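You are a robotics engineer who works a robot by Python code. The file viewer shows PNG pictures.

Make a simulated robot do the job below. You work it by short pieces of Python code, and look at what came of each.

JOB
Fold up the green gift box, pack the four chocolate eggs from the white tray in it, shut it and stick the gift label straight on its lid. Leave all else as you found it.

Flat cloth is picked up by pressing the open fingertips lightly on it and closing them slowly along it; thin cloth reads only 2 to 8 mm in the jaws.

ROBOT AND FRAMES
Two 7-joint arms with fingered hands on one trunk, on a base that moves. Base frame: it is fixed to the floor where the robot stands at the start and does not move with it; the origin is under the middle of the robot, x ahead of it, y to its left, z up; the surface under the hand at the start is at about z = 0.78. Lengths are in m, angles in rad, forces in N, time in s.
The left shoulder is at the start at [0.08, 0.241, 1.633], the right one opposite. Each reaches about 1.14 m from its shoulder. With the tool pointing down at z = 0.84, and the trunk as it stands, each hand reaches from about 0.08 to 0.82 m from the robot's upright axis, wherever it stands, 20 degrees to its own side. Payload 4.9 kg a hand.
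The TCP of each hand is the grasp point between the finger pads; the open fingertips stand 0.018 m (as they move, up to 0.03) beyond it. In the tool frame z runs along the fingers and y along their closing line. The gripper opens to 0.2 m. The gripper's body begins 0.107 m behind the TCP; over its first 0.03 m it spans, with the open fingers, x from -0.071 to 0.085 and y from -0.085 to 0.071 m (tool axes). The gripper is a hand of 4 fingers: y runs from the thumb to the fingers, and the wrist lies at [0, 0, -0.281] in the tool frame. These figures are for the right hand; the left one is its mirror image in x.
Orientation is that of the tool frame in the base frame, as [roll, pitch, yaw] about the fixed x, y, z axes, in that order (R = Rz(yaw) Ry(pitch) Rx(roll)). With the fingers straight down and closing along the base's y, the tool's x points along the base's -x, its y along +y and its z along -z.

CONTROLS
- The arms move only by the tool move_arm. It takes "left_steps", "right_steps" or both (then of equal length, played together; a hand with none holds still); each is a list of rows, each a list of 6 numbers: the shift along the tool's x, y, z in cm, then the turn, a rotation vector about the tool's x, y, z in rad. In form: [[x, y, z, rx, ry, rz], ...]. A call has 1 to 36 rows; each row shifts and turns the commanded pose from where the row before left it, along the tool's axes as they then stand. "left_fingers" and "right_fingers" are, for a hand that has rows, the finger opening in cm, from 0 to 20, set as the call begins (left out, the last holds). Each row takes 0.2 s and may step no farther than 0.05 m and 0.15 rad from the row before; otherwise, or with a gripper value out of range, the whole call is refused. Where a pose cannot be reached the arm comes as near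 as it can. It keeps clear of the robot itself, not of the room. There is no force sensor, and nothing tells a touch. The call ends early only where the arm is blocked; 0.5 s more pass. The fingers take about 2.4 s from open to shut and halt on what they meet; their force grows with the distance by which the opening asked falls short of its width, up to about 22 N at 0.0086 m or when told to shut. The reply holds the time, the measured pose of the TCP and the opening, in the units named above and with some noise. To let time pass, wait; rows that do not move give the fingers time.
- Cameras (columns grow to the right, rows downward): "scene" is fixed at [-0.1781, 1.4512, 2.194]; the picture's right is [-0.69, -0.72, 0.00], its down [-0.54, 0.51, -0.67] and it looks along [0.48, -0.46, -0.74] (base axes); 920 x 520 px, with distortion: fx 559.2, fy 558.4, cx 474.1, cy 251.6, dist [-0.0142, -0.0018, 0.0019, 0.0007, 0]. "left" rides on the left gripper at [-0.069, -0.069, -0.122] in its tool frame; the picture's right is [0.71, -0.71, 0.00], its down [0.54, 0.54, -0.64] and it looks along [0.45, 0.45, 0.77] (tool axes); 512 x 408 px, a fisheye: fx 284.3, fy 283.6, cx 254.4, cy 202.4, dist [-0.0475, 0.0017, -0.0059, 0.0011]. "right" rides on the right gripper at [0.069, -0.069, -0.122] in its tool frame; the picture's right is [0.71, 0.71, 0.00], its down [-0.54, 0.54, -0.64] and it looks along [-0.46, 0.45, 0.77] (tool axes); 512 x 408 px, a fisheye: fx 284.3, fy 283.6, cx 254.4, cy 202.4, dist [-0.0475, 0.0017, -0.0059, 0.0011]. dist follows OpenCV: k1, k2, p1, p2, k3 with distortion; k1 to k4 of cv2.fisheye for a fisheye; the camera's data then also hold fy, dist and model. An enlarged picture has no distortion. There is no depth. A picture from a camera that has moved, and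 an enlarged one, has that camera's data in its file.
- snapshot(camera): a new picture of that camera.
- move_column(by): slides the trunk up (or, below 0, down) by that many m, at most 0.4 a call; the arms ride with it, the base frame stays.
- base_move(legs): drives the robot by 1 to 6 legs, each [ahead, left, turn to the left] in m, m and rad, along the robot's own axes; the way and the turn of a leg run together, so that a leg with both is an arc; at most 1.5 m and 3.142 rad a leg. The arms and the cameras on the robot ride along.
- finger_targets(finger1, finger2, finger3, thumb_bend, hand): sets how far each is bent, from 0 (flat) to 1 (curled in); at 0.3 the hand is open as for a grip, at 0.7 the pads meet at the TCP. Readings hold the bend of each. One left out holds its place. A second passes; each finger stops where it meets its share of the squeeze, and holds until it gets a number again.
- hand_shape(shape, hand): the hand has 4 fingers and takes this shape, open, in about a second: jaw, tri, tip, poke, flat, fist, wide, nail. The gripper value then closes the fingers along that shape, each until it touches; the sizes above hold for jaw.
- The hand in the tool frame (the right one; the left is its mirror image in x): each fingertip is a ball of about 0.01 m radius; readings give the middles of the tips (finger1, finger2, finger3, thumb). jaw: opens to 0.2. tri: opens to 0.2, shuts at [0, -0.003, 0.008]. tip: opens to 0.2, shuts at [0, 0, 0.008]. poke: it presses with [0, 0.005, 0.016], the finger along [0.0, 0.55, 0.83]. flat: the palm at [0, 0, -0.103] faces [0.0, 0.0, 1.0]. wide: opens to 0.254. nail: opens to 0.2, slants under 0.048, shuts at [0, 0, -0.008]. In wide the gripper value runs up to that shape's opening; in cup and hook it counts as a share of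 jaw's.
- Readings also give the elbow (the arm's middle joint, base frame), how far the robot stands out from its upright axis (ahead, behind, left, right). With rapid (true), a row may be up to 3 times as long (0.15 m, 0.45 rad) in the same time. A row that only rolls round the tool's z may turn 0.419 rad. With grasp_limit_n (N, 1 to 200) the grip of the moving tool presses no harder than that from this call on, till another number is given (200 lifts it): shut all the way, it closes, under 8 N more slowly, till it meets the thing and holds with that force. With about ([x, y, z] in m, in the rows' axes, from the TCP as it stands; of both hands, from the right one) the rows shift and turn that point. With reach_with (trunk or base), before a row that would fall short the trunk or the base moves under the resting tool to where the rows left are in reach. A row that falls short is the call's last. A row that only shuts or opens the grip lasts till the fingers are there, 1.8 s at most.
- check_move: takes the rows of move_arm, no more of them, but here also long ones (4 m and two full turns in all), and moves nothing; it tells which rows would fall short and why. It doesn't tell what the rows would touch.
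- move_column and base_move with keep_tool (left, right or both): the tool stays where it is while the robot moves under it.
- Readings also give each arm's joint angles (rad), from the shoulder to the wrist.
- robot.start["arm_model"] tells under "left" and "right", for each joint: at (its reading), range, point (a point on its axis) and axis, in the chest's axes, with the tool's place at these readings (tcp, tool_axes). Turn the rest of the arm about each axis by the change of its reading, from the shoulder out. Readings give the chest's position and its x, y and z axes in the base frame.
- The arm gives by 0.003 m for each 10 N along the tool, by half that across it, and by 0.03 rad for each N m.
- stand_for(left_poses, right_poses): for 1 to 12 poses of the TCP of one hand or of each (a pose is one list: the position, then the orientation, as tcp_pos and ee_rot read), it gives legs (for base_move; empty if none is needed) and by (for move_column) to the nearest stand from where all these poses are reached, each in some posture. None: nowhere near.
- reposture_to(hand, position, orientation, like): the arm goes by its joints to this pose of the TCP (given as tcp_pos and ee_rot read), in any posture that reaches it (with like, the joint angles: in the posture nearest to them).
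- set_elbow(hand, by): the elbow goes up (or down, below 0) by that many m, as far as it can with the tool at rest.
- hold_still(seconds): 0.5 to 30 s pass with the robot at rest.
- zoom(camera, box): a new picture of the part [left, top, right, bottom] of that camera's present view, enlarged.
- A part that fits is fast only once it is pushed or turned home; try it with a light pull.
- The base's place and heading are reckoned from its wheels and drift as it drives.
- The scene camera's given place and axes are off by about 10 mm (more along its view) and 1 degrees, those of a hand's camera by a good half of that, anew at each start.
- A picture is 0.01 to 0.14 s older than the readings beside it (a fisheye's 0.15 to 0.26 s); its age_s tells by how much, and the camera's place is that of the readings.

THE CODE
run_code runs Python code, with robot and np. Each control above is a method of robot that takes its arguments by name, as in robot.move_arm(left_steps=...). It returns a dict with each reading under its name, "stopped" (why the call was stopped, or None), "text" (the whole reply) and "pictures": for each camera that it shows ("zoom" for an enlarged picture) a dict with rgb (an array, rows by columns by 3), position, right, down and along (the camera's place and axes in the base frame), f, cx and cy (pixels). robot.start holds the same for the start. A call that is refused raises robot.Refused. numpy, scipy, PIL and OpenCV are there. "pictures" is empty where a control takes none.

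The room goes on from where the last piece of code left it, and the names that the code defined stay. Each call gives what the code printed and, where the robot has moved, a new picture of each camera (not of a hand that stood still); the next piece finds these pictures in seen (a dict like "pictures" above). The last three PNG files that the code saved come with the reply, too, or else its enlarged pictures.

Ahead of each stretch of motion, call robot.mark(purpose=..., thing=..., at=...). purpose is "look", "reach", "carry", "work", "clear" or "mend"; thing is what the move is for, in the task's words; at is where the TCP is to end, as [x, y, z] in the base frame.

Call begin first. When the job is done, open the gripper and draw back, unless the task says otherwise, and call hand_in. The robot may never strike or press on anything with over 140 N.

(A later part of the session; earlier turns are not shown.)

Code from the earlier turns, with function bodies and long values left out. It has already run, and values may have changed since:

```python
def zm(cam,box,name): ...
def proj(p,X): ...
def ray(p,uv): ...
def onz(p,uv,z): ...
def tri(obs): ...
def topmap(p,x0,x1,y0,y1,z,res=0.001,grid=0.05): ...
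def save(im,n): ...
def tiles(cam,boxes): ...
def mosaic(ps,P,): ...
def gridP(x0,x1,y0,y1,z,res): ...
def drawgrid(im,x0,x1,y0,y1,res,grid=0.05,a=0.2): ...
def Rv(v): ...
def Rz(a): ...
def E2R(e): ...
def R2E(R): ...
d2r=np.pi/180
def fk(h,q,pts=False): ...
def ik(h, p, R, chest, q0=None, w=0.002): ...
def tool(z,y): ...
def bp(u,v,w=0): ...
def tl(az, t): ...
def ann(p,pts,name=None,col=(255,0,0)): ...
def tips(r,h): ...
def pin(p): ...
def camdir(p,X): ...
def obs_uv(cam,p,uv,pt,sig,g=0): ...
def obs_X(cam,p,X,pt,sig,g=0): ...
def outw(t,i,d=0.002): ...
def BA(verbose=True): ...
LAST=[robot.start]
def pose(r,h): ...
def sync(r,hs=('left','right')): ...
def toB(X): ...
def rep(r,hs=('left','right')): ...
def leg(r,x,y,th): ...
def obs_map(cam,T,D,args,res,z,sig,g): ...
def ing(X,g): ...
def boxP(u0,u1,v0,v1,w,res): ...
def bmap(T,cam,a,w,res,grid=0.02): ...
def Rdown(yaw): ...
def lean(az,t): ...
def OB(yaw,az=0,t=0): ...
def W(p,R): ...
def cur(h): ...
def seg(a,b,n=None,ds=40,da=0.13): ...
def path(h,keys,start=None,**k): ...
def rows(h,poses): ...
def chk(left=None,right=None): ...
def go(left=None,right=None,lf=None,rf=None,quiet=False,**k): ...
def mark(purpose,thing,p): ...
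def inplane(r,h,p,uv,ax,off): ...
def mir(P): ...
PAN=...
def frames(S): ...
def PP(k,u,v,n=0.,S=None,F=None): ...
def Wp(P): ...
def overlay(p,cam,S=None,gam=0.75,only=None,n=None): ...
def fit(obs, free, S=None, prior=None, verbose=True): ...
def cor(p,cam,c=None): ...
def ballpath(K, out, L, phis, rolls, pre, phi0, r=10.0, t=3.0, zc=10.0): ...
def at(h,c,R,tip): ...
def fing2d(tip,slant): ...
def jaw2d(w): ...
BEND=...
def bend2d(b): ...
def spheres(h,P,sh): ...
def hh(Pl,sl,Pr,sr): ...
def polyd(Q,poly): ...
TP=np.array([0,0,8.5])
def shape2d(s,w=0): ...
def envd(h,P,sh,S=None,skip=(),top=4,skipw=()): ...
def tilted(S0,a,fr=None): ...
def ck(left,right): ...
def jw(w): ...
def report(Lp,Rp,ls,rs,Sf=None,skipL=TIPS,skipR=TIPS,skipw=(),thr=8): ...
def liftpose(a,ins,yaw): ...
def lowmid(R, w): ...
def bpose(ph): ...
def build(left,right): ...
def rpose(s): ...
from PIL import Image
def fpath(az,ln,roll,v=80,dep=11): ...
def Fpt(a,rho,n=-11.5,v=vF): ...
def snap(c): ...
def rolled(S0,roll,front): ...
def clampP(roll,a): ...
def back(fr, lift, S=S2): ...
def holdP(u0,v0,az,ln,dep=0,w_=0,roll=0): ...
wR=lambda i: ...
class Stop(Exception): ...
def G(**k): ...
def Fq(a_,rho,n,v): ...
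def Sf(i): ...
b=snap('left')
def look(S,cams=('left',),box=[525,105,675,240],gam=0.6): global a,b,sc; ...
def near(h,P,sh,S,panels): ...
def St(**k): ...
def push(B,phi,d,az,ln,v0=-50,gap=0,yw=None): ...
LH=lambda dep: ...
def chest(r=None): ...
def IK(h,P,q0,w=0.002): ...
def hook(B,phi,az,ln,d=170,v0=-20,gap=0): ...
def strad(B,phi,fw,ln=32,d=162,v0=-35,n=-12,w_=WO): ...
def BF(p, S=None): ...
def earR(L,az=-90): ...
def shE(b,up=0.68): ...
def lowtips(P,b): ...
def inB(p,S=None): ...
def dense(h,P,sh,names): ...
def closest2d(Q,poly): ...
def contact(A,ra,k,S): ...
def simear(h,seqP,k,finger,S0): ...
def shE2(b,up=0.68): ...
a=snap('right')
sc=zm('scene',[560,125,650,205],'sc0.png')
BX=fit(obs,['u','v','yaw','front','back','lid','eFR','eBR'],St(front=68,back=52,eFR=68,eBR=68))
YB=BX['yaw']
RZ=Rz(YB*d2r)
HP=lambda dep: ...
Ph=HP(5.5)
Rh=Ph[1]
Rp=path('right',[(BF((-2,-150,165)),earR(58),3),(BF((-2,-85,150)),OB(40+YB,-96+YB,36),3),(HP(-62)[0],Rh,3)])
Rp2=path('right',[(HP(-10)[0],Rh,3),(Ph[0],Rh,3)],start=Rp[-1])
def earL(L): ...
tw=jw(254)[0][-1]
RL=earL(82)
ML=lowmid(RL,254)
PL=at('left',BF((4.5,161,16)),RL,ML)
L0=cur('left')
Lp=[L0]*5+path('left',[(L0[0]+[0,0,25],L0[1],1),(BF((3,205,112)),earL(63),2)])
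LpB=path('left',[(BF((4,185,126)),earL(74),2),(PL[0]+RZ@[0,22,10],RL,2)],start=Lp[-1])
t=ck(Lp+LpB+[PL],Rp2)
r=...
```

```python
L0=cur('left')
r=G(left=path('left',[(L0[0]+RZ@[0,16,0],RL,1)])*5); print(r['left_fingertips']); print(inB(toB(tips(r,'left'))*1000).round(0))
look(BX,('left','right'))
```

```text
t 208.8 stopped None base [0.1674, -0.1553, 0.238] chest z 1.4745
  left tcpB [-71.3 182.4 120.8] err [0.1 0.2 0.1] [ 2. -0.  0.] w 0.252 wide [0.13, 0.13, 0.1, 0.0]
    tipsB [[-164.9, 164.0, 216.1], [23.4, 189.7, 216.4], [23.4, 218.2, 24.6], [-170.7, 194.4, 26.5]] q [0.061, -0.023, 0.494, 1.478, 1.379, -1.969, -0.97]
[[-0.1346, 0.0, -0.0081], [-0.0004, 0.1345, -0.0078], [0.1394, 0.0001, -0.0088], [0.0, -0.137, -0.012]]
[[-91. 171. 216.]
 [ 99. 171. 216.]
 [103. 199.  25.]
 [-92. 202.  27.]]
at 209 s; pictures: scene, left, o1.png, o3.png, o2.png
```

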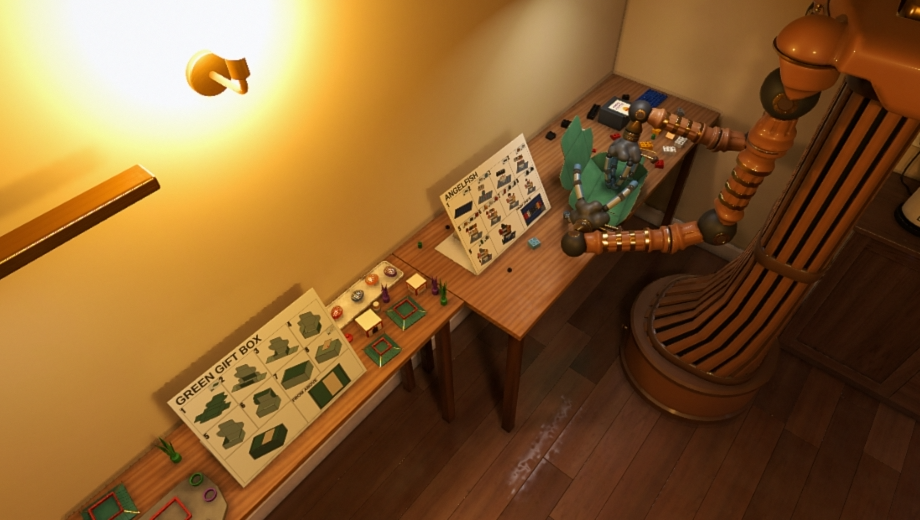

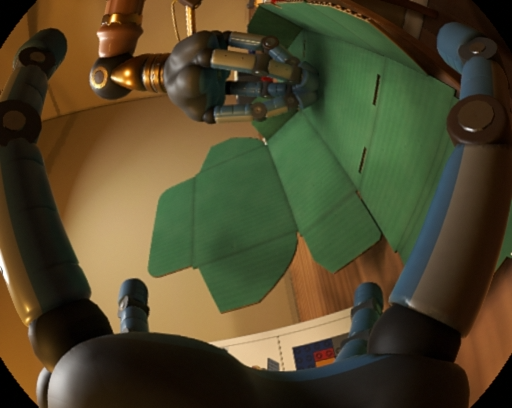

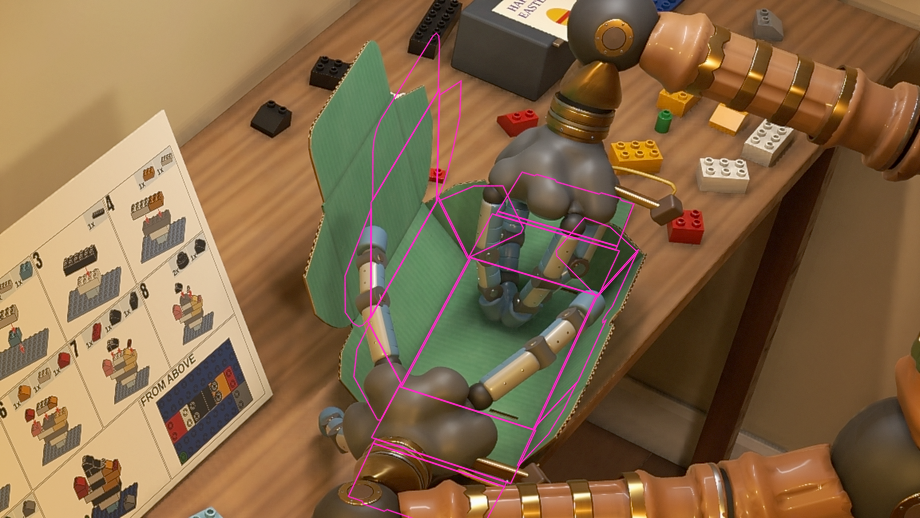

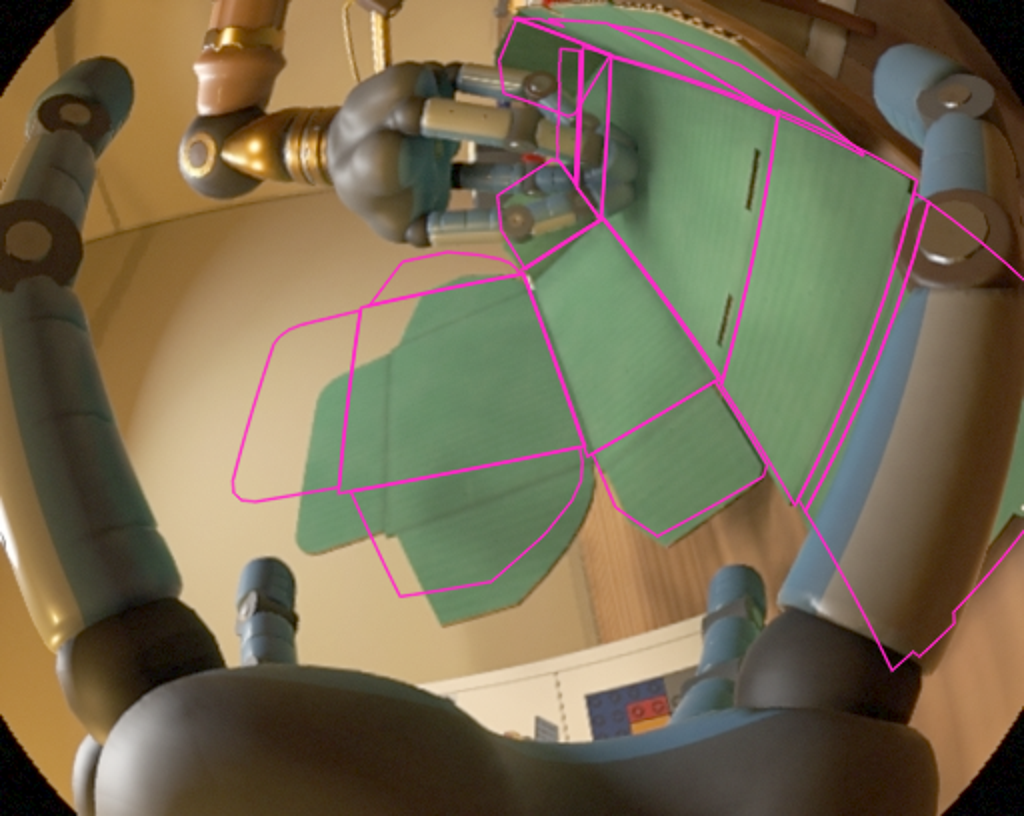

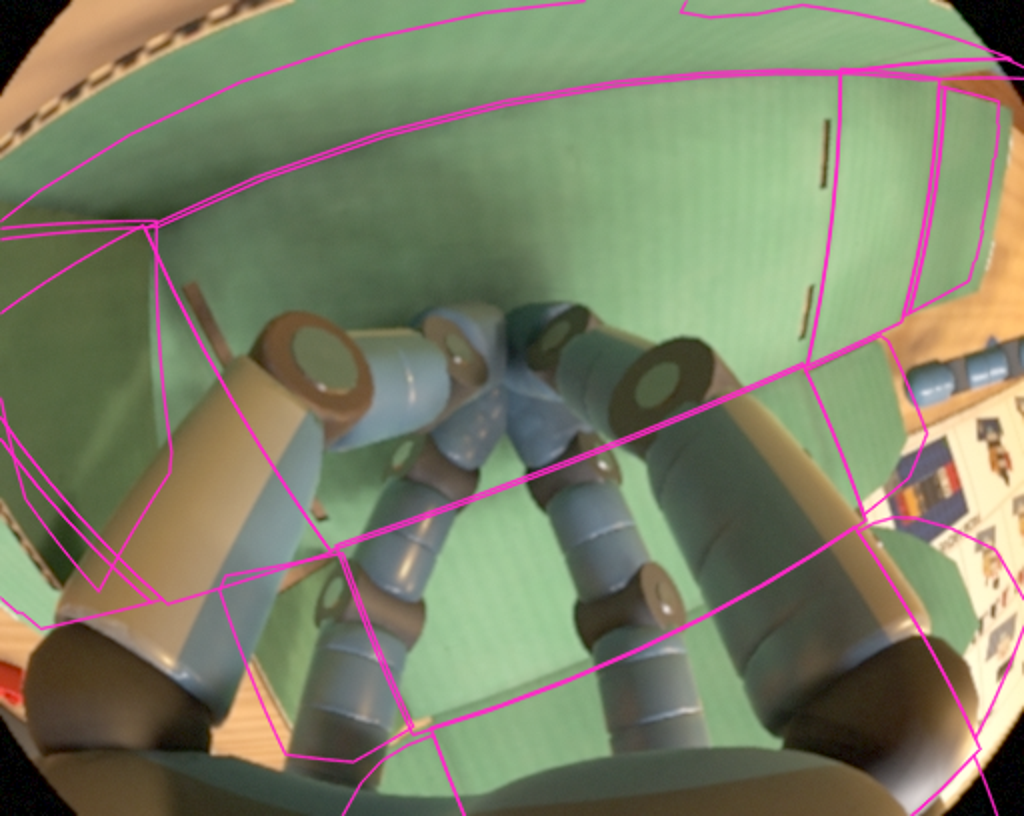

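```python
obs=[('left',b,(443/2,626/2),'dL',(243,166.5,0)),('left',b,(522/2,603/2),'dL',(202,166.5,0)),('left',b,(666/2,547/2),'eBL',(126,167,0)),('left',b,(768/2,474/2),'eBL',(70,165,0)),('left',b,(753/2,179/2),'base',(-35,102,1.5)),('left',b,(725/2,319/2),'base',(35,102,1.5)),
('scene',sc,(426,88),'dR',(243,-166.5,0)),('scene',sc,(645,256),'front',(-143.5,-105,0)),('scene',sc,(613,321),'front',(-143.5,0,0)),('left',b,(740/2,40/2),'eFL',(-126,167,0)),('right',a,(826/2,153/2),'base',(-35,102,1.5)),('right',a,(1012/2,106/2),'iL',(-60.5,269,1.5)),('right',a,(978/2,292/2),'iL',(60.5,269,1.5))]
BX=fit(obs,['u','v','yaw','front','back','lid','iL'],St(front=61,back=47,lid=20,iL=8)); YB=BX['yaw']; RZ=Rz(YB*d2r)
Image.fromarray(overlay(b,'left',BX)).resize((1024,816)).save('o3.png')
for L,u0,v0,w0 in ((82,4.5,161,15),(82,4.5,164,15),(86,4.5,163,14)):
    R=earL(L); M_=lowmid(R,254); P=at('left',BF((u0,v0,w0)),R,M_)
    print(L,u0,v0,inB(P[0]).round(0),envd('left',P,jw(254),BX,(),6))
    seqP=[(P,jw(w_)) for w_ in (254,245,235,225,200)]
    print('  F',simear('left',seqP,'eFL','th',BX)); print('  B',simear('left',seqP,'eBL','f3',BX))
```

```text
{'u': -51.2, 'v': 6.2, 'yaw': 7.7, 'front': 63.4, 'back': 42.3, 'lid': 29.2, 'iL': 8.1} res [0.1 0.8 2.4 1.6 2.3 2.3 2.9 1.8 4.  2.7 0.2 1.9 1. ]
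82 4.5 161 [  5. 139. 110.] [(-1.9, 'f3d', 'eBL'), (2.0, 'thd', 'eFL'), (4.5, 'f3dT', 'table'), (15.8, 'thd', 'oL'), (20.1, 'thm', 'sL'), (20.2, 'thm', 'iL')]
  F [(0, 2, 13, 25, 62), (3, 1, 12, 26, 62), (7, 0, 9, 28, 62), (12, 0, 0, 28, 53), (30, 0, 0, 29, 35)]
  B [(2, 0, 13, 35, 62), (7, 1, 9, 35, 62), (11, 0, 0, 34, 60), (17, 1, 0, 34, 53), (36, 0, 0, 31, 36)]
82 4.5 164 [  5. 142. 110.] [(-0.5, 'f3d', 'eBL'), (3.0, 'thd', 'eFL'), (4.5, 'f3dT', 'table'), (15.8, 'thd', 'oL'), (19.8, 'thd', 'sL'), (20.0, 'thm', 'iL')]
  F [(0, 3, 23, 25, 62), (2, 0, 12, 26, 62), (7, 1, 7, 28, 62), (11, 0, 0, 28, 56), (28, 0, 0, 29, 38)]
  B [(1, 0, 28, 35, 62), (6, 0, 9, 35, 62), (11, 1, 6, 34, 62), (16, 1, 0, 34, 56), (33, 0, 0, 31, 39)]
86 4.5 163 [  4. 147. 110.] [(0.1, 'f3d', 'eBL'), (3.4, 'thd', 'eFL'), (3.5, 'f3dT', 'table'), (14.9, 'thd', 'oL'), (17.5, 'thm', 'iL'), (18.4, 'thm', 'sL')]
  F [(0, 3, 20, 23, 62), (2, 1, 9, 25, 62), (6, 0, 6, 26, 62), (11, 0, 0, 27, 56), (28, 0, 0, 30, 38)]
  B [(0, 0, 25, 34, 62), (5, 0, 7, 34, 62), (10, 0, 0, 33, 59), (15, 0, 0, 33, 56), (34, 0, 0, 32, 39)]
at 209 s; pictures: o3.png
```

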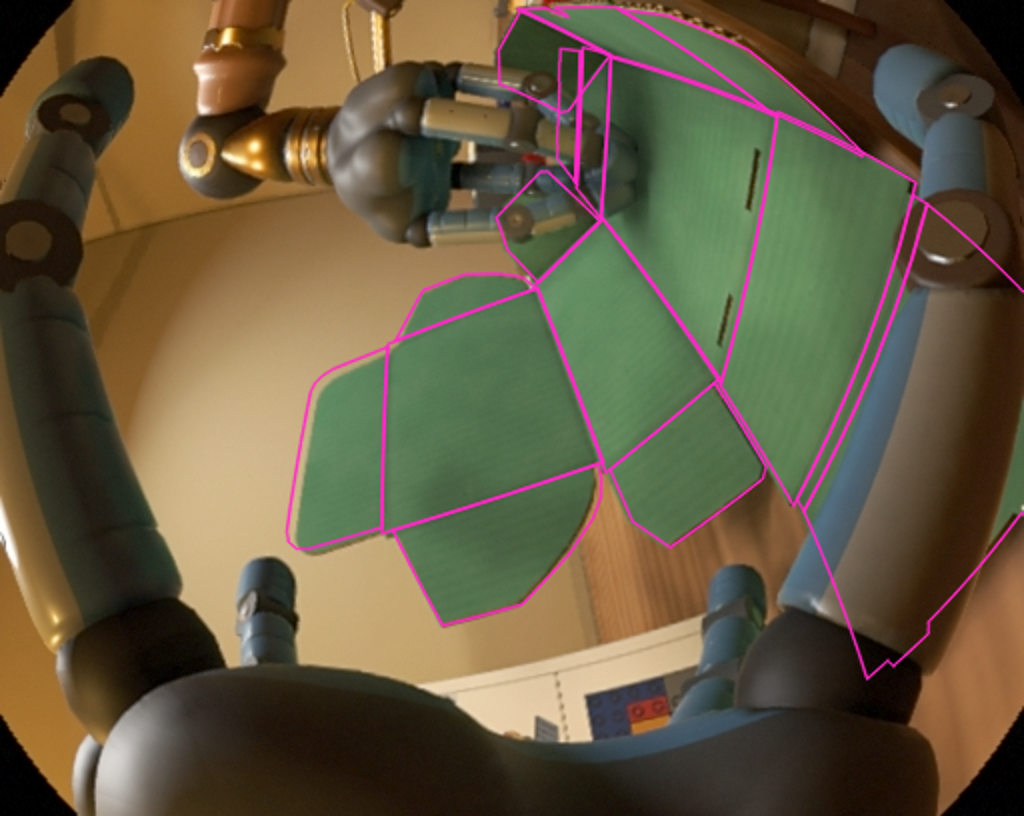

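```python
RL=earL(86); ML=lowmid(RL,254); PL=at('left',BF((5.5,163,14.5)),RL,ML)
Lp=path('left',[(PL[0]+RZ@[0,16,1],RL,2),(PL[0],RL,2)])
t=ck(Lp,None); print(t)
if t.startswith('every'):
    r=G(left=Lp,quiet=True); print(inB(toB(tips(r,'left'))*1000).round(0))
    mark('work','left ears of the gift box',PL[0]+RZ@[0,-50,-30])
    r=G(left=[PL]*5,lf=19.5); print(inB(toB(tips(r,'left'))*1000).round(0)); rep(r,['right'])
    look(St(front=80,back=65,eFL=12,eBL=14),('left',),box=[545,125,665,225])
```

```text
every row is in reach
[[-89. 148. 205.]
 [101. 148. 205.]
 [104. 163.  12.]
 [-91. 165.  14.]]
t 211.8 stopped None base [0.1673, -0.1552, 0.238] chest z 1.4744
  left tcpB [-64.9 152.9 109.1] err [ 0.7  0.1 -1.4] [5. 4. 2.] w 0.1452 wide [0.46, 0.46, 0.4, 0.34]
    tipsB [[-108.9, 129.6, 154.5], [-16.2, 141.9, 154.8], [-7.2, 151.5, 49.3], [-126.6, 135.6, 45.5]] q [0.033, -0.026, 0.459, 1.41, 1.435, -1.913, -1.005]
[[-41. 130. 154.]
 [ 53. 130. 155.]
 [ 63. 138.  49.]
 [-57. 138.  45.]]
t 211.8 stopped None base [0.1673, -0.1552, 0.238] chest z 1.4744
  right tcpB [-44.3 -27.3  26. ] err [ 0.1 -0.3  7.6] [-7.  2. -1.] w 0.0 wide [0.7, 0.69, 0.7, 0.7]
    tipsB [[-49.1, -18.1, 19.3], [-36.6, -18.7, 19.2], [-37.9, -30.1, 15.3], [-51.1, -30.8, 16.1]] q [0.714, -0.023, -1.011, 1.787, 0.305, -1.653, -0.4]
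at 213 s; pictures: scene, left, sc.png, o1.png, o3.png
```

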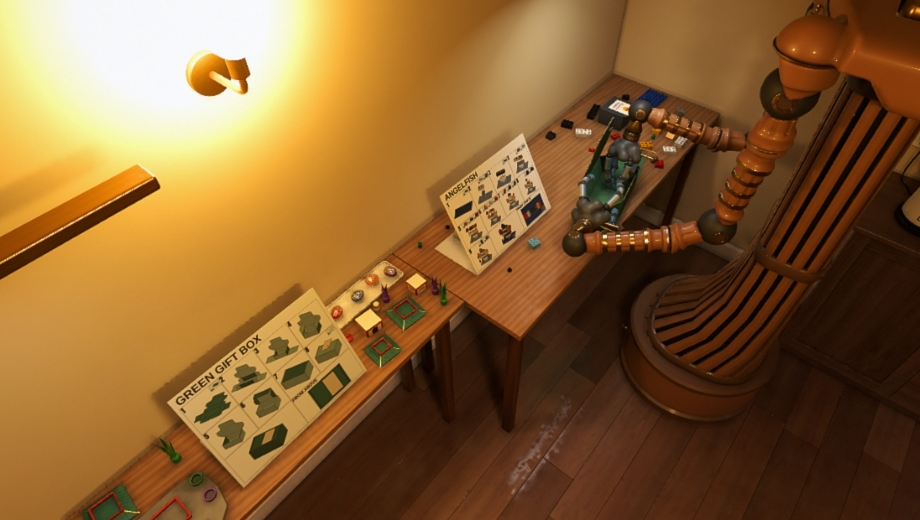

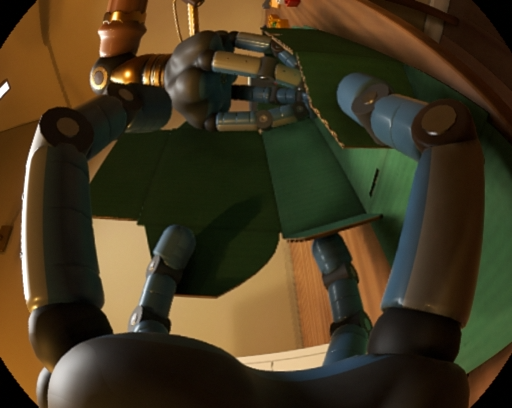

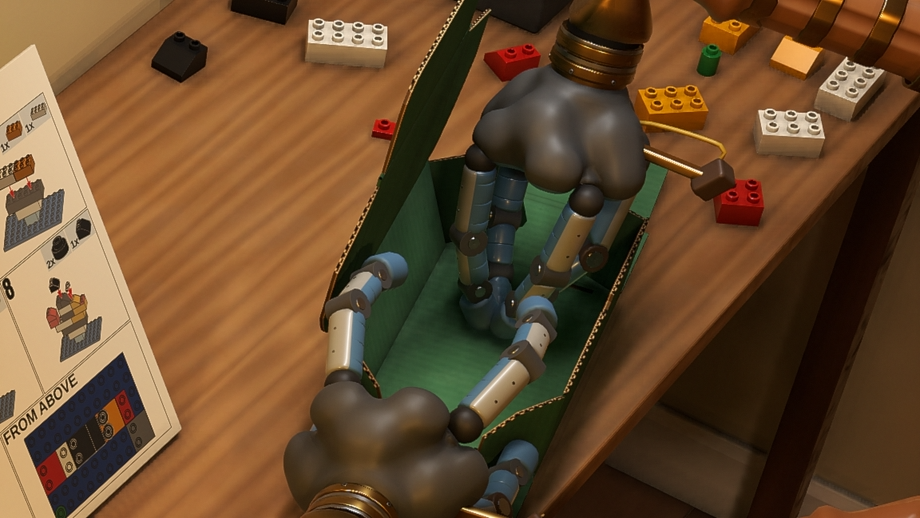

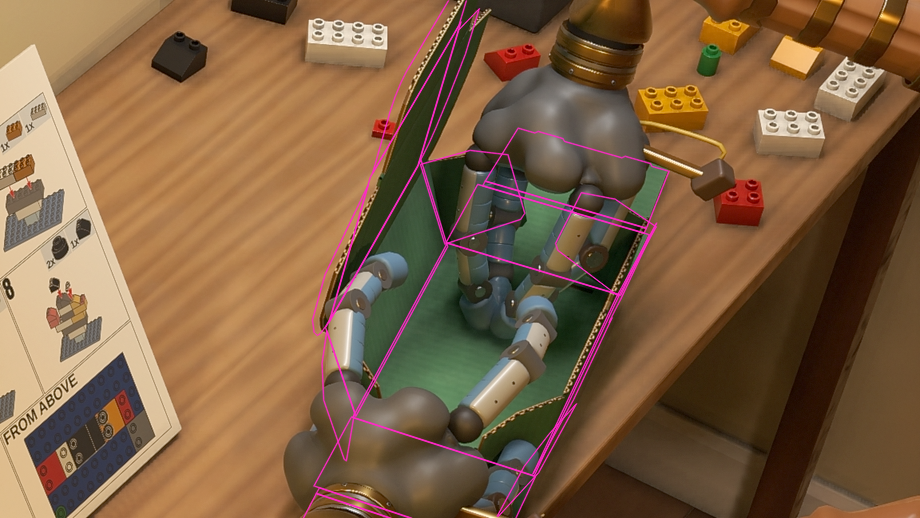

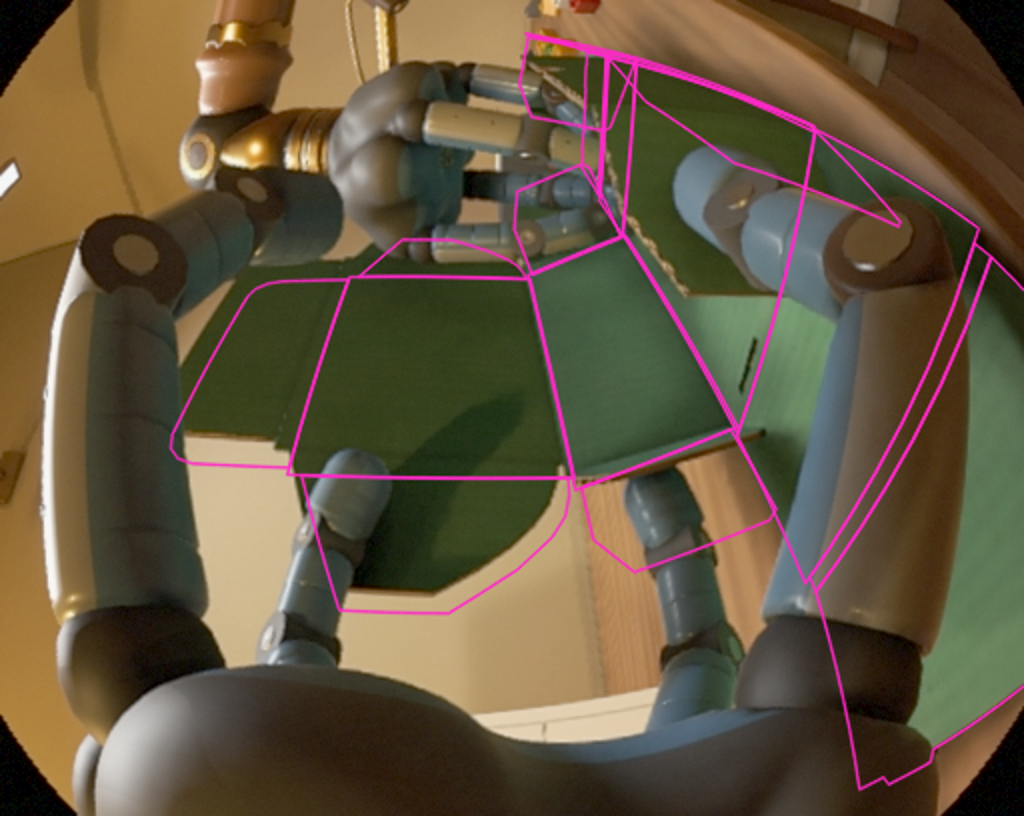

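```python
L0=cur('left')
r=G(left=path('left',[(L0[0]+RZ@[0,6,-21],RL,2)])); print(inB(toB(tips(r,'left'))*1000).round(0), r['left_fingertips'])
look(St(front=80,back=65,eFL=45,eBL=45),('left',),box=[545,125,665,225])
```

```text
t 213.3 stopped None base [0.1674, -0.1553, 0.238] chest z 1.4745
  left tcpB [-64.8 158.8  88.2] err [ 1.6 -0.  -1.3] [-4.  2.  3.] w 0.1306 wide [0.46, 0.46, 0.44, 0.43]
    tipsB [[-112.4, 140.7, 138.8], [-13.6, 154.1, 137.2], [-11.1, 161.7, 33.4], [-119.3, 146.8, 33.0]] q [0.047, 0.0, 0.473, 1.328, 1.403, -1.93, -1.072]
[[-43. 142. 139.]
 [ 57. 141. 137.]
 [ 61. 149.  33.]
 [-49. 149.  33.]] [[-0.0714, 0.0009, 0.0079], [0.0001, 0.0705, 0.0084], [0.0763, -0.0004, 0.0081], [-0.0004, -0.0781, 0.008]]
at 213 s; pictures: scene, left, sc.png, o1.png, o3.png
```

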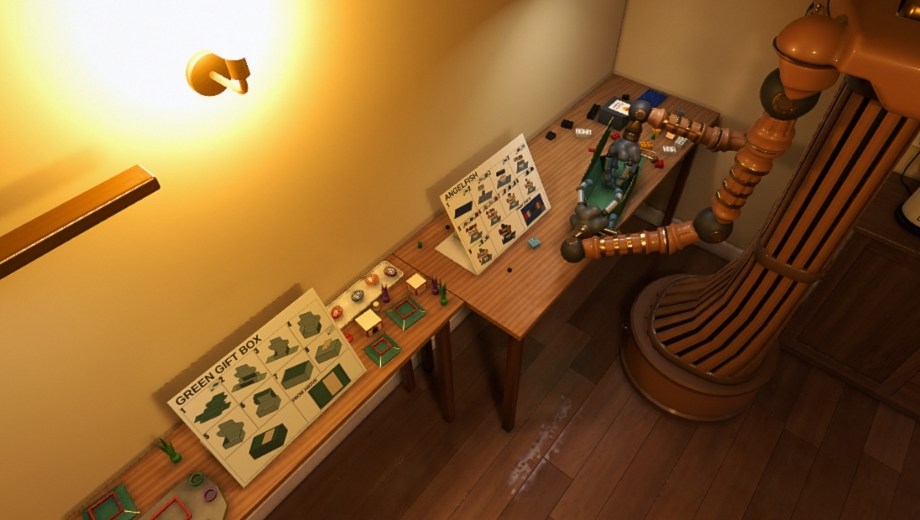

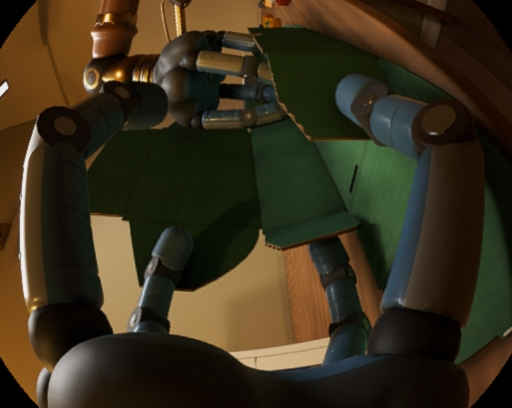

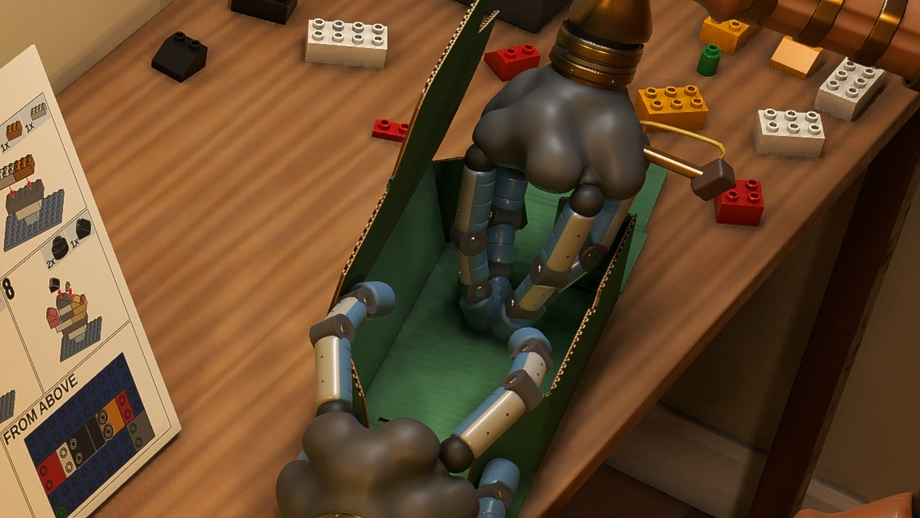

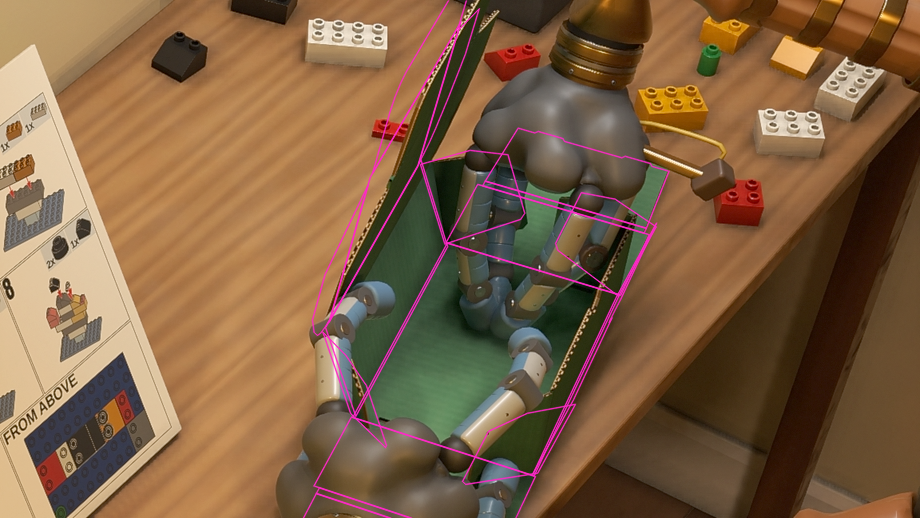

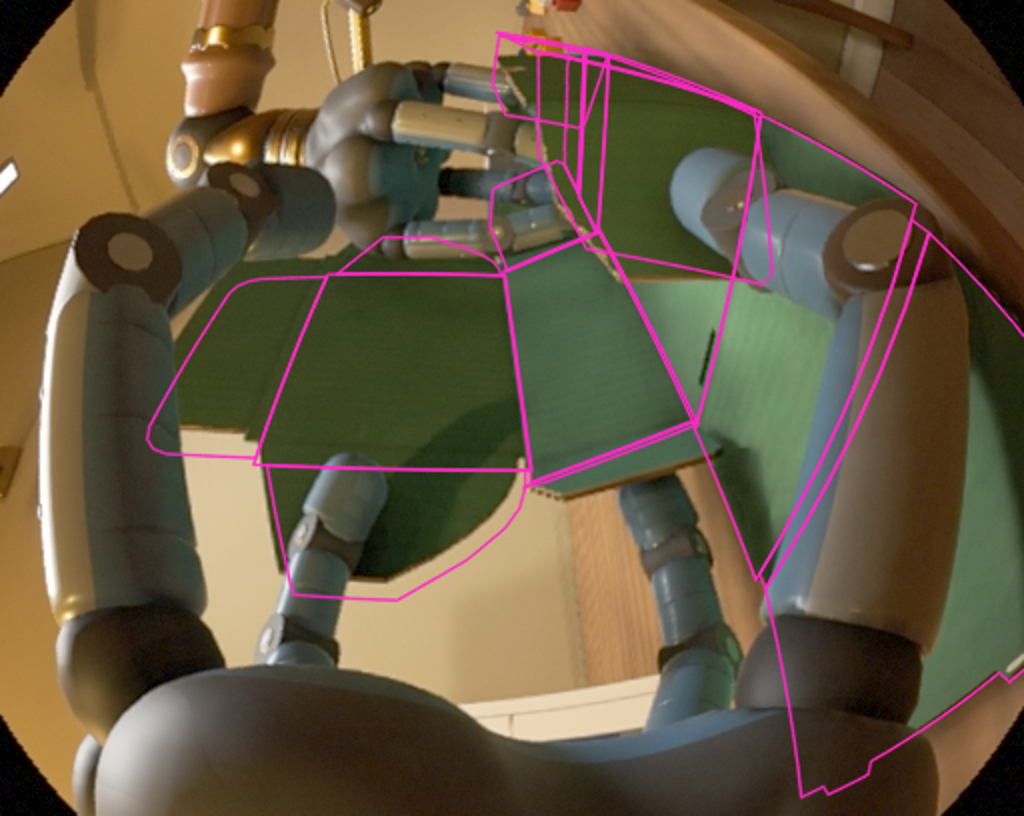

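```python
import inspect
p=snap('scene')
z=zm('scene',[525,105,675,240],'x.png')
```

```text
at 213 s; pictures: x.png
```

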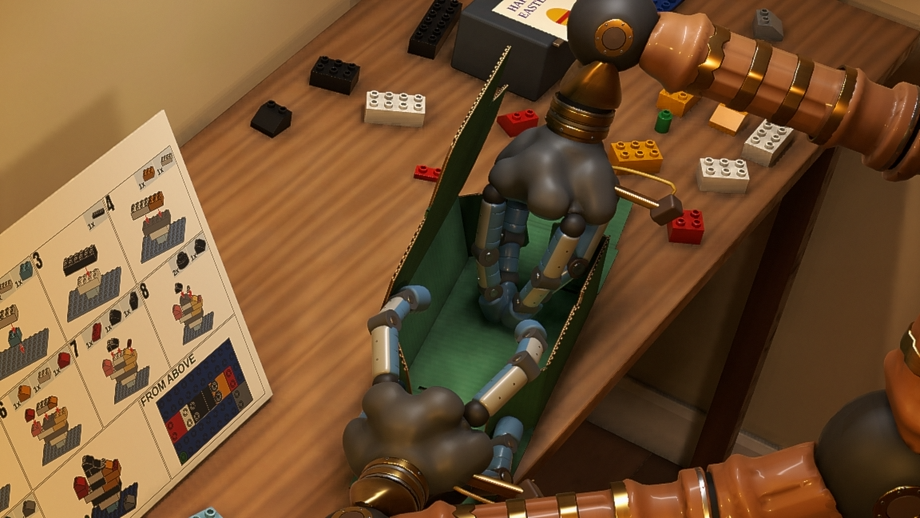

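```python
print(PAN); print(BEND); print(TP)
S=St(front=92,back=72,eFL=40,eBL=40)
look(S,('left','right'))
```

```text
{'base': (None, None, None, [(-66.5, -108), (-66.5, 108), (66.5, 108), (66.5, -108)]), 'front': ('base', (-66.5, 0), (0, 1), [(-66.5, -105), (-66.5, 105), (-143.5, 105), (-143.5, 11), (-136, 7.5), (-133, 0), (-136, -7.5), (-143.5, -11), (-143.5, -105)]), 'back': ('base', (66.5, 0), (0, -1), [(66.5, -105), (66.5, 105), (144.5, 105), (144.5, -105)]), 'lid': ('back', (144.5, 0), (0, -1), [(144.5, -97.5), (144.5, 97.5), (276, 97.5), (276, -97.5)]), 'tuck': ('lid', (276, 0), (0, -1), [(276, -93), (276, 93), (328, 93), (338, 90), (345, 83), (348, 73), (348, -73), (345, -83), (338, -90), (328, -93)]), 'eFL': ('front', (0, 105), (1, 0), [(-70, 105), (-70, 163), (-74, 167), (-126, 167), (-139.5, 142), (-141.5, 105)]), 'eBL': ('back', (0, 105), (1, 0), [(70, 105), (70, 163), (74, 167), (126, 167), (139.5, 142), (141.5, 105)]), 'dL': ('lid', (0, 97.5), (1, 0), [(147.5, 97.5), (148.5, 108), (152, 120), (159, 131), (175, 147), (202, 166.5), (243, 166.5), (269, 97.5)]), 'oL': ('base', (0, 108), (1, 0), [(-67.5, 108), (-67.5, 186.5), (67.5, 186.5), (67.5, 108)]), 'sL': ('oL', (0, 186.5), (1, 0), [(-63.5, 186.5), (-63.5, 193), (63.5, 193), (63.5, 186.5)]), 'iL': ('sL', (0, 193), (1, 0), [(-63.5, 193), (-60.5, 269), (-47, 269), (-45, 272), (-25, 272), (-23, 269), (23, 269), (25, 272), (45, 272), (47, 269), (60.5, 269), (63.5, 193)]), 'eFR': ('front', (0, -105), (-1, 0), [(-70, -105), (-70, -163), (-74, -167), (-126, -167), (-139.5, -142), (-141.5, -105)]), 'eBR': ('back', (0, -105), (-1, 0), [(70, -105), (70, -163), (74, -167), (126, -167), (139.5, -142), (141.5, -105)]), 'dR': ('lid', (0, -97.5), (-1, 0), [(147.5, -97.5), (148.5, -108), (152, -120), (159, -131), (175,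 -147), (202, -166.5), (243, -166.5), (269, -97.5)]), 'oR': ('base', (0, -108), (-1, 0), [(-67.5, -108), (-67.5, -186.5), (67.5, -186.5), (67.5, -108)]), 'sR': ('oR', (0, -186.5), (-1, 0), [(-63.5, -186.5), (-63.5, -193), (63.5, -193), (63.5, -186.5)]), 'iR': ('sR', (0, -193), (-1, 0), [(-63.5, -193), (-60.5, -269), (-47, -269), (-45, -272), (-25, -272), (-23, -269), (23, -269), (25, -272), (45, -272), (47, -269), (60.5, -269), (63.5, -193)])}
{0: ((145, -12.5), -36), 0.27: ((114, 7.7), -8), 0.3: ((110, 8), -4), 0.48: ((60, 17), 34), 0.7: ((10, 8), 48), 0.76: ((0.7, -4), 62), 0.84: ((-15, -20), 82), 0.92: ((-27, -38), 103), 1.0: ((-26, -56), 125)}
[0.  0.  8.5]
at 213 s; pictures: o1.png, o3.png, o2.png
```

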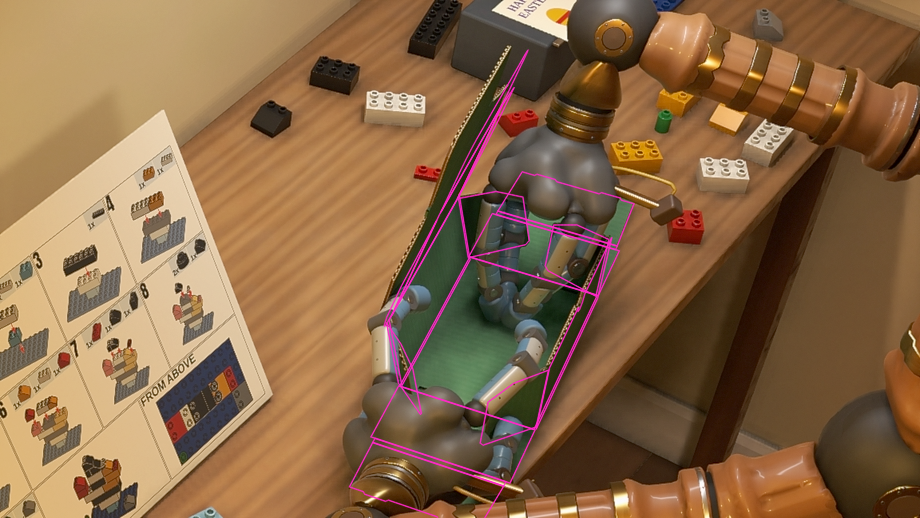

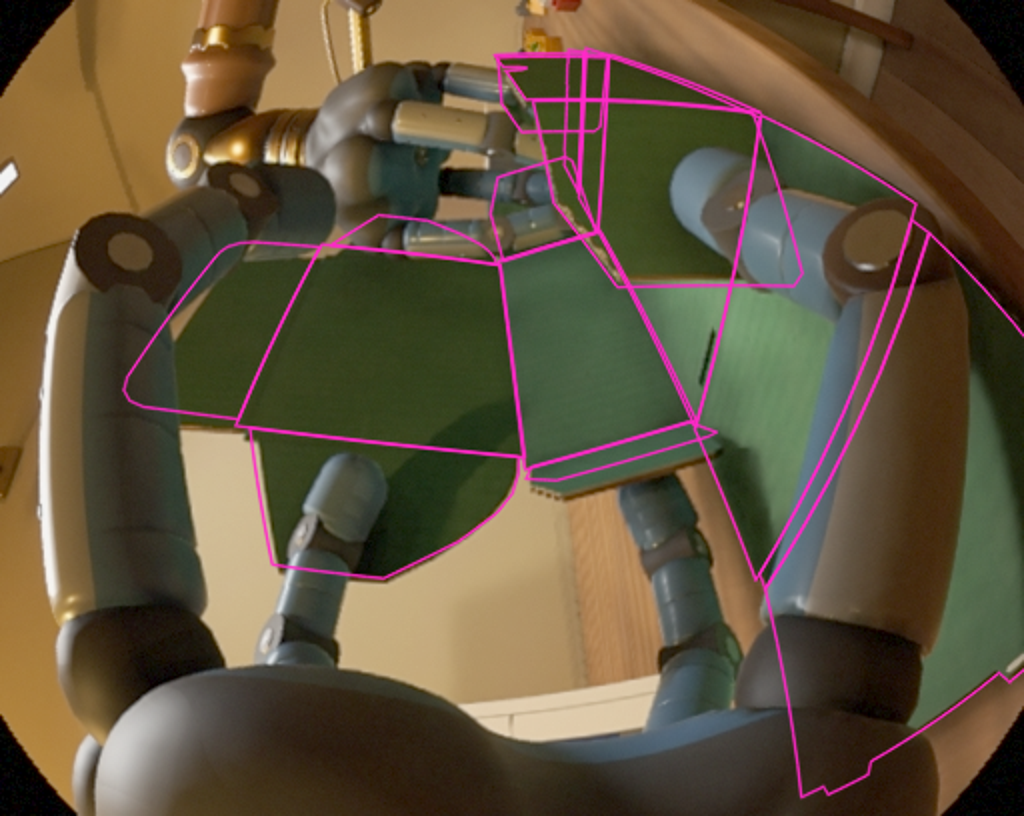

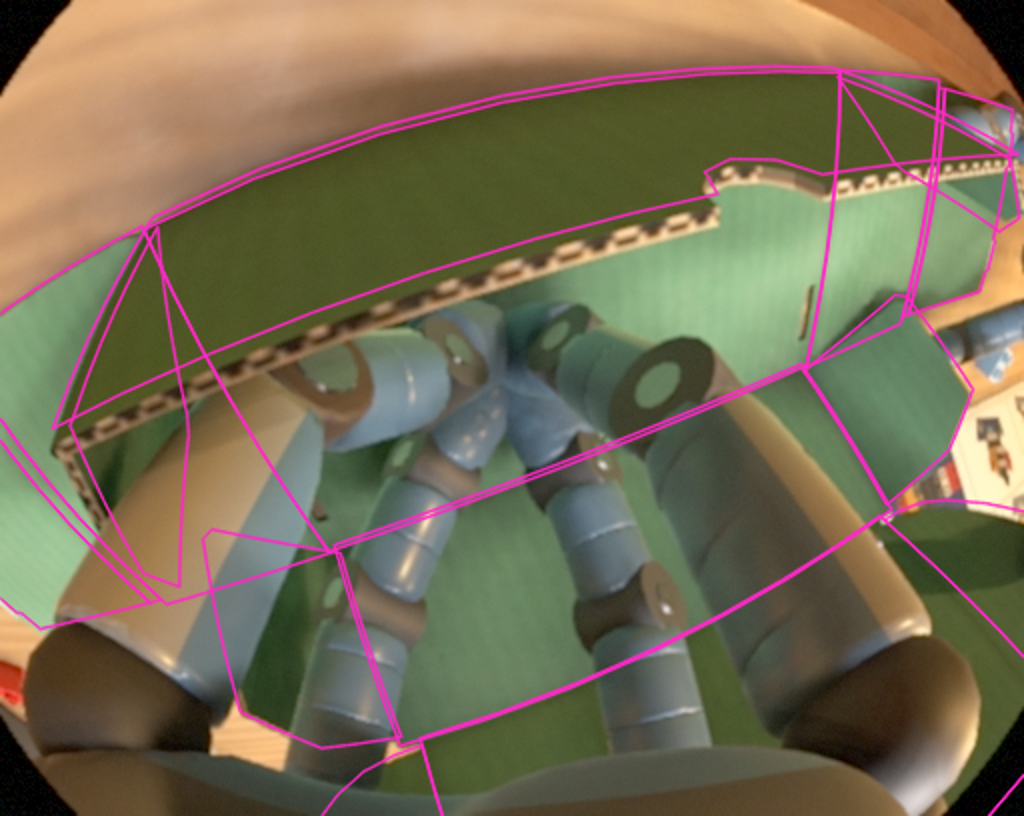

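```python
r=LAST[0]
rep(r)
print('cur L',cur('left')[0],inB(cur('left')[0]))
print([inB(toB(t)*1000).round(1) for t in tips(r,'left')])
def earP(u,v,w,wd,R=RL): return at('left',BF((u,v,w)),R,lowmid(R,wd))
S=St(front=92,back=72,eFL=60,eBL=60)
for (u,v,w,wd) in [(1,135,33,110),(0,110,31,100),(0,90,30,100)]:
    P=earP(u,v,w,wd); print(inB(P[0]).round(1),envd('left',P,jw(wd),S,(),6),hh(P,jw(wd),cur('right'),jw(0)))
```

```text
t 213.3 stopped None base [0.1674, -0.1553, 0.238] chest z 1.4745
  left tcpB [-64.8 158.8  88.2] err [ 1.6 -0.  -1.3] [-4.  2.  3.] w 0.1306 wide [0.46, 0.46, 0.44, 0.43]
    tipsB [[-112.4, 140.7, 138.8], [-13.6, 154.1, 137.2], [-11.1, 161.7, 33.4], [-119.3, 146.8, 33.0]] q [0.047, 0.0, 0.473, 1.328, 1.403, -1.93, -1.072]
  right tcpB [-44.3 -27.3  26. ] err [ 0.1 -0.3  7.6] [-6.  1. -1.] w 0.0 wide [0.7, 0.69, 0.7, 0.7]
    tipsB [[-49.1, -18.1, 19.3], [-36.6, -18.7, 19.2], [-37.9, -30.1, 15.3], [-51.1, -30.8, 16.0]] q [0.714, -0.023, -1.011, 1.787, 0.305, -1.651, -0.4]
cur L [-66.39281967 158.77864602  89.50984147] [  5.5        153.26436079  89.50984147]
[array([-42.6, 141.6, 138.8]), array([ 57.2, 141.5, 137.2]), array([ 60.6, 148.7,  33.4]), array([-48.5, 148.5,  33. ])]
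[  1.  139.8  79.4] [(-0.2, 'f3dT', 'eBL'), (2.3, 'thp', 'iL'), (3.2, 'f2m', 'dL'), (3.8, 'thdT', 'eFL'), (4.6, 'thp', 'sL'), (6.1, 'f3m', 'oL')] (125.2, 'f1dT', 'f1p')
[  0.  115.   73.9] [(-11.6, 'f3d', 'eBL'), (-11.4, 'thd', 'eFL'), (-0.8, 'f3p', 'oL'), (0.6, 'f2p', 'dL'), (0.7, 'palm', 'iL'), (2.2, 'f3p', 'table')] (99.2, 'f1dT', 'f1p')
[ 0.  95.  72.9] [(-12.0, 'f3m', 'eBL'), (-10.1, 'thm', 'eFL'), (-1.8, 'f3p', 'oL'), (0.8, 'f2p', 'dL'), (1.2, 'f3p', 'table'), (2.0, 'thd', 'front')] (79.6, 'f1dT', 'f1p')
at 213 s; pictures: none, as the robot has not moved
```

```python
P1=earP(1,132,36,110)
Lp=path('left',[P1+(4,)])
print(ck(Lp,None))
mark('work','left ears of the gift box',earP(0,90,34,100)[0])
r=G(left=Lp,lf=11.0)
print([inB(toB(t)*1000).round(1) for t in tips(r,'left')])
S=St(front=92,back=75,eFL=60,eBL=60)
look(S,('left',))
```

```text
every row is in reach
t 214.6 stopped None base [0.1674, -0.1552, 0.238] chest z 1.4744
  left tcpB [-66.7 141.6  80.2] err [ 1.9 -0.3 -2.2] [ 5.  4. -2.] w 0.1 wide [0.53, 0.53, 0.51, 0.49]
    tipsB [[-103.5, 125.9, 117.7], [-28.2, 136.9, 117.6], [-25.8, 143.8, 39.1], [-109.2, 132.5, 36.3]] q [0.028, -0.021, 0.449, 1.33, 1.41, -1.887, -1.084]
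[array([-35.7, 125.7, 117.7]), array([ 40.4, 126.4, 117.6]), array([ 43.7, 132.9,  39.1]), array([-40.5, 132.9,  36.3])]
at 215 s; pictures: scene, left, sc.png, o1.png, o3.png
```

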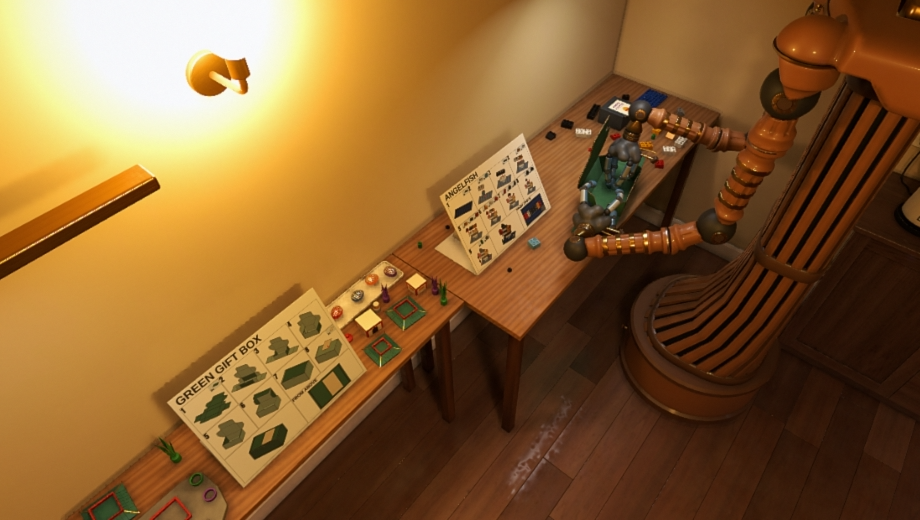

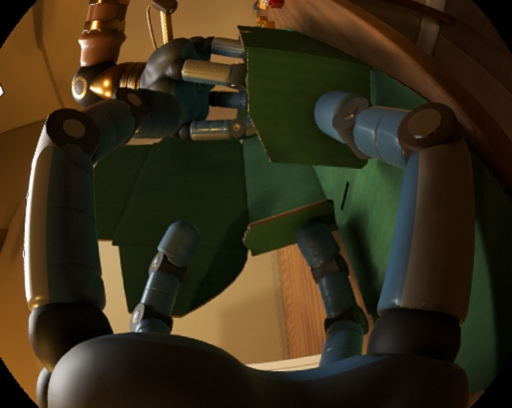

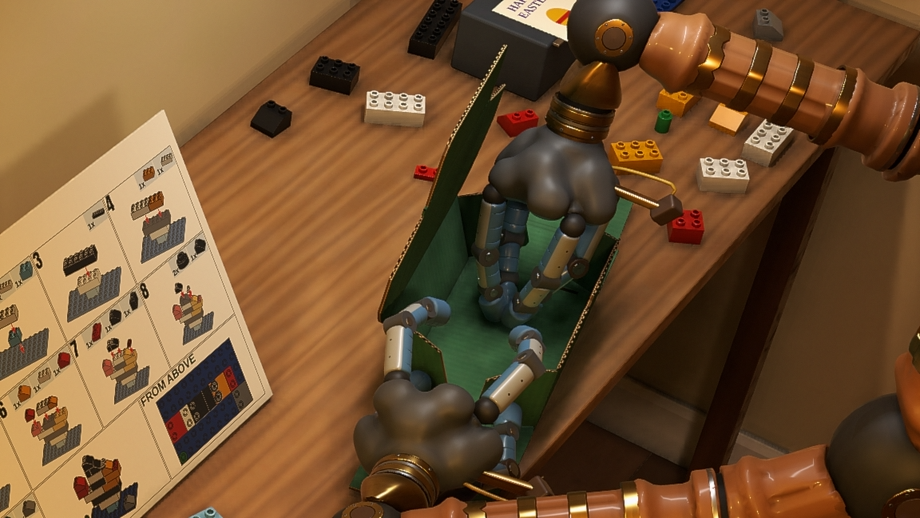

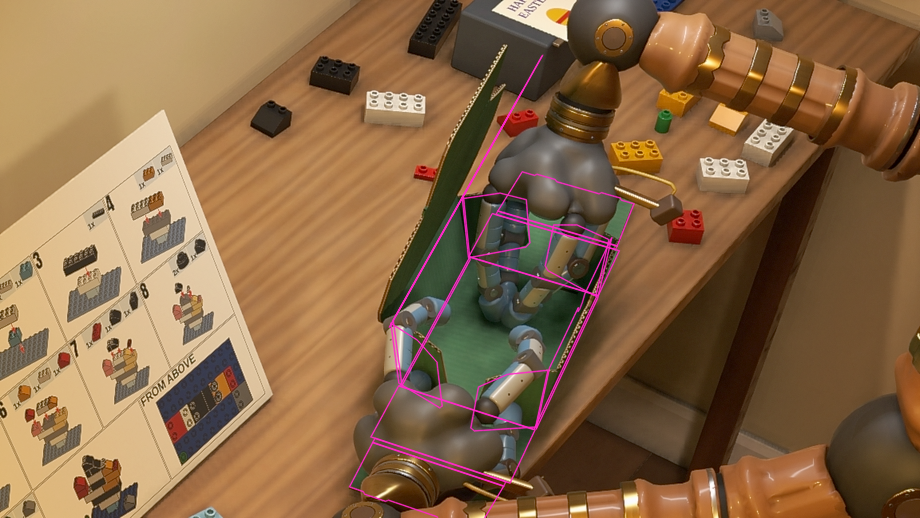

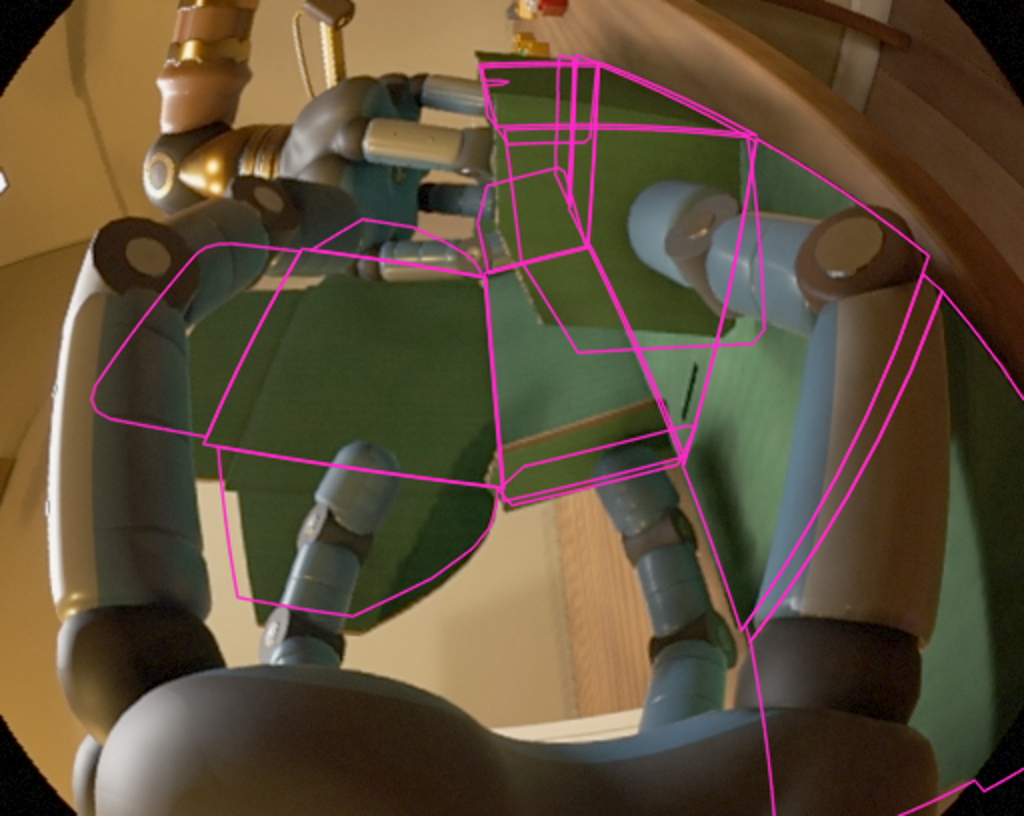

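```python
p,R=cur('left')
d=Rz(BX['yaw']*d2r)@np.array([-1,-43,0.5])
Lp=path('left',[(p+d,R,4)]); Lp+=[Lp[-1]]*2
print(ck(Lp,None))
r=G(left=Lp)
print([inB(toB(t)*1000).round(1) for t in tips(r,'left')])
S=St(front=85,back=75,lid=20,eFL=125,eBL=125)
look(S,('left',))
```

```text
every row is in reach
t 216.8 stopped None base [0.1674, -0.1553, 0.238] chest z 1.4745
  left tcpB [-61.5  99.4  81. ] err [ 2.4  0.3 -1.9] [-0. -3.  0.] w 0.1076 wide [0.48, 0.48, 0.49, 0.48]
    tipsB [[-105.1, 81.9, 125.4], [-15.4, 94.1, 125.1], [-17.0, 100.0, 36.7], [-105.7, 89.6, 35.8]] q [-0.021, -0.052, 0.384, 1.363, 1.461, -1.782, -1.068]
[array([-43.2,  82.3, 125.4]), array([ 47.4,  82.4, 125.1]), array([46.6, 88.4, 36.7]), array([-42.7,  90. ,  35.8])]
at 217 s; pictures: scene, left, sc.png, o1.png, o3.png
```

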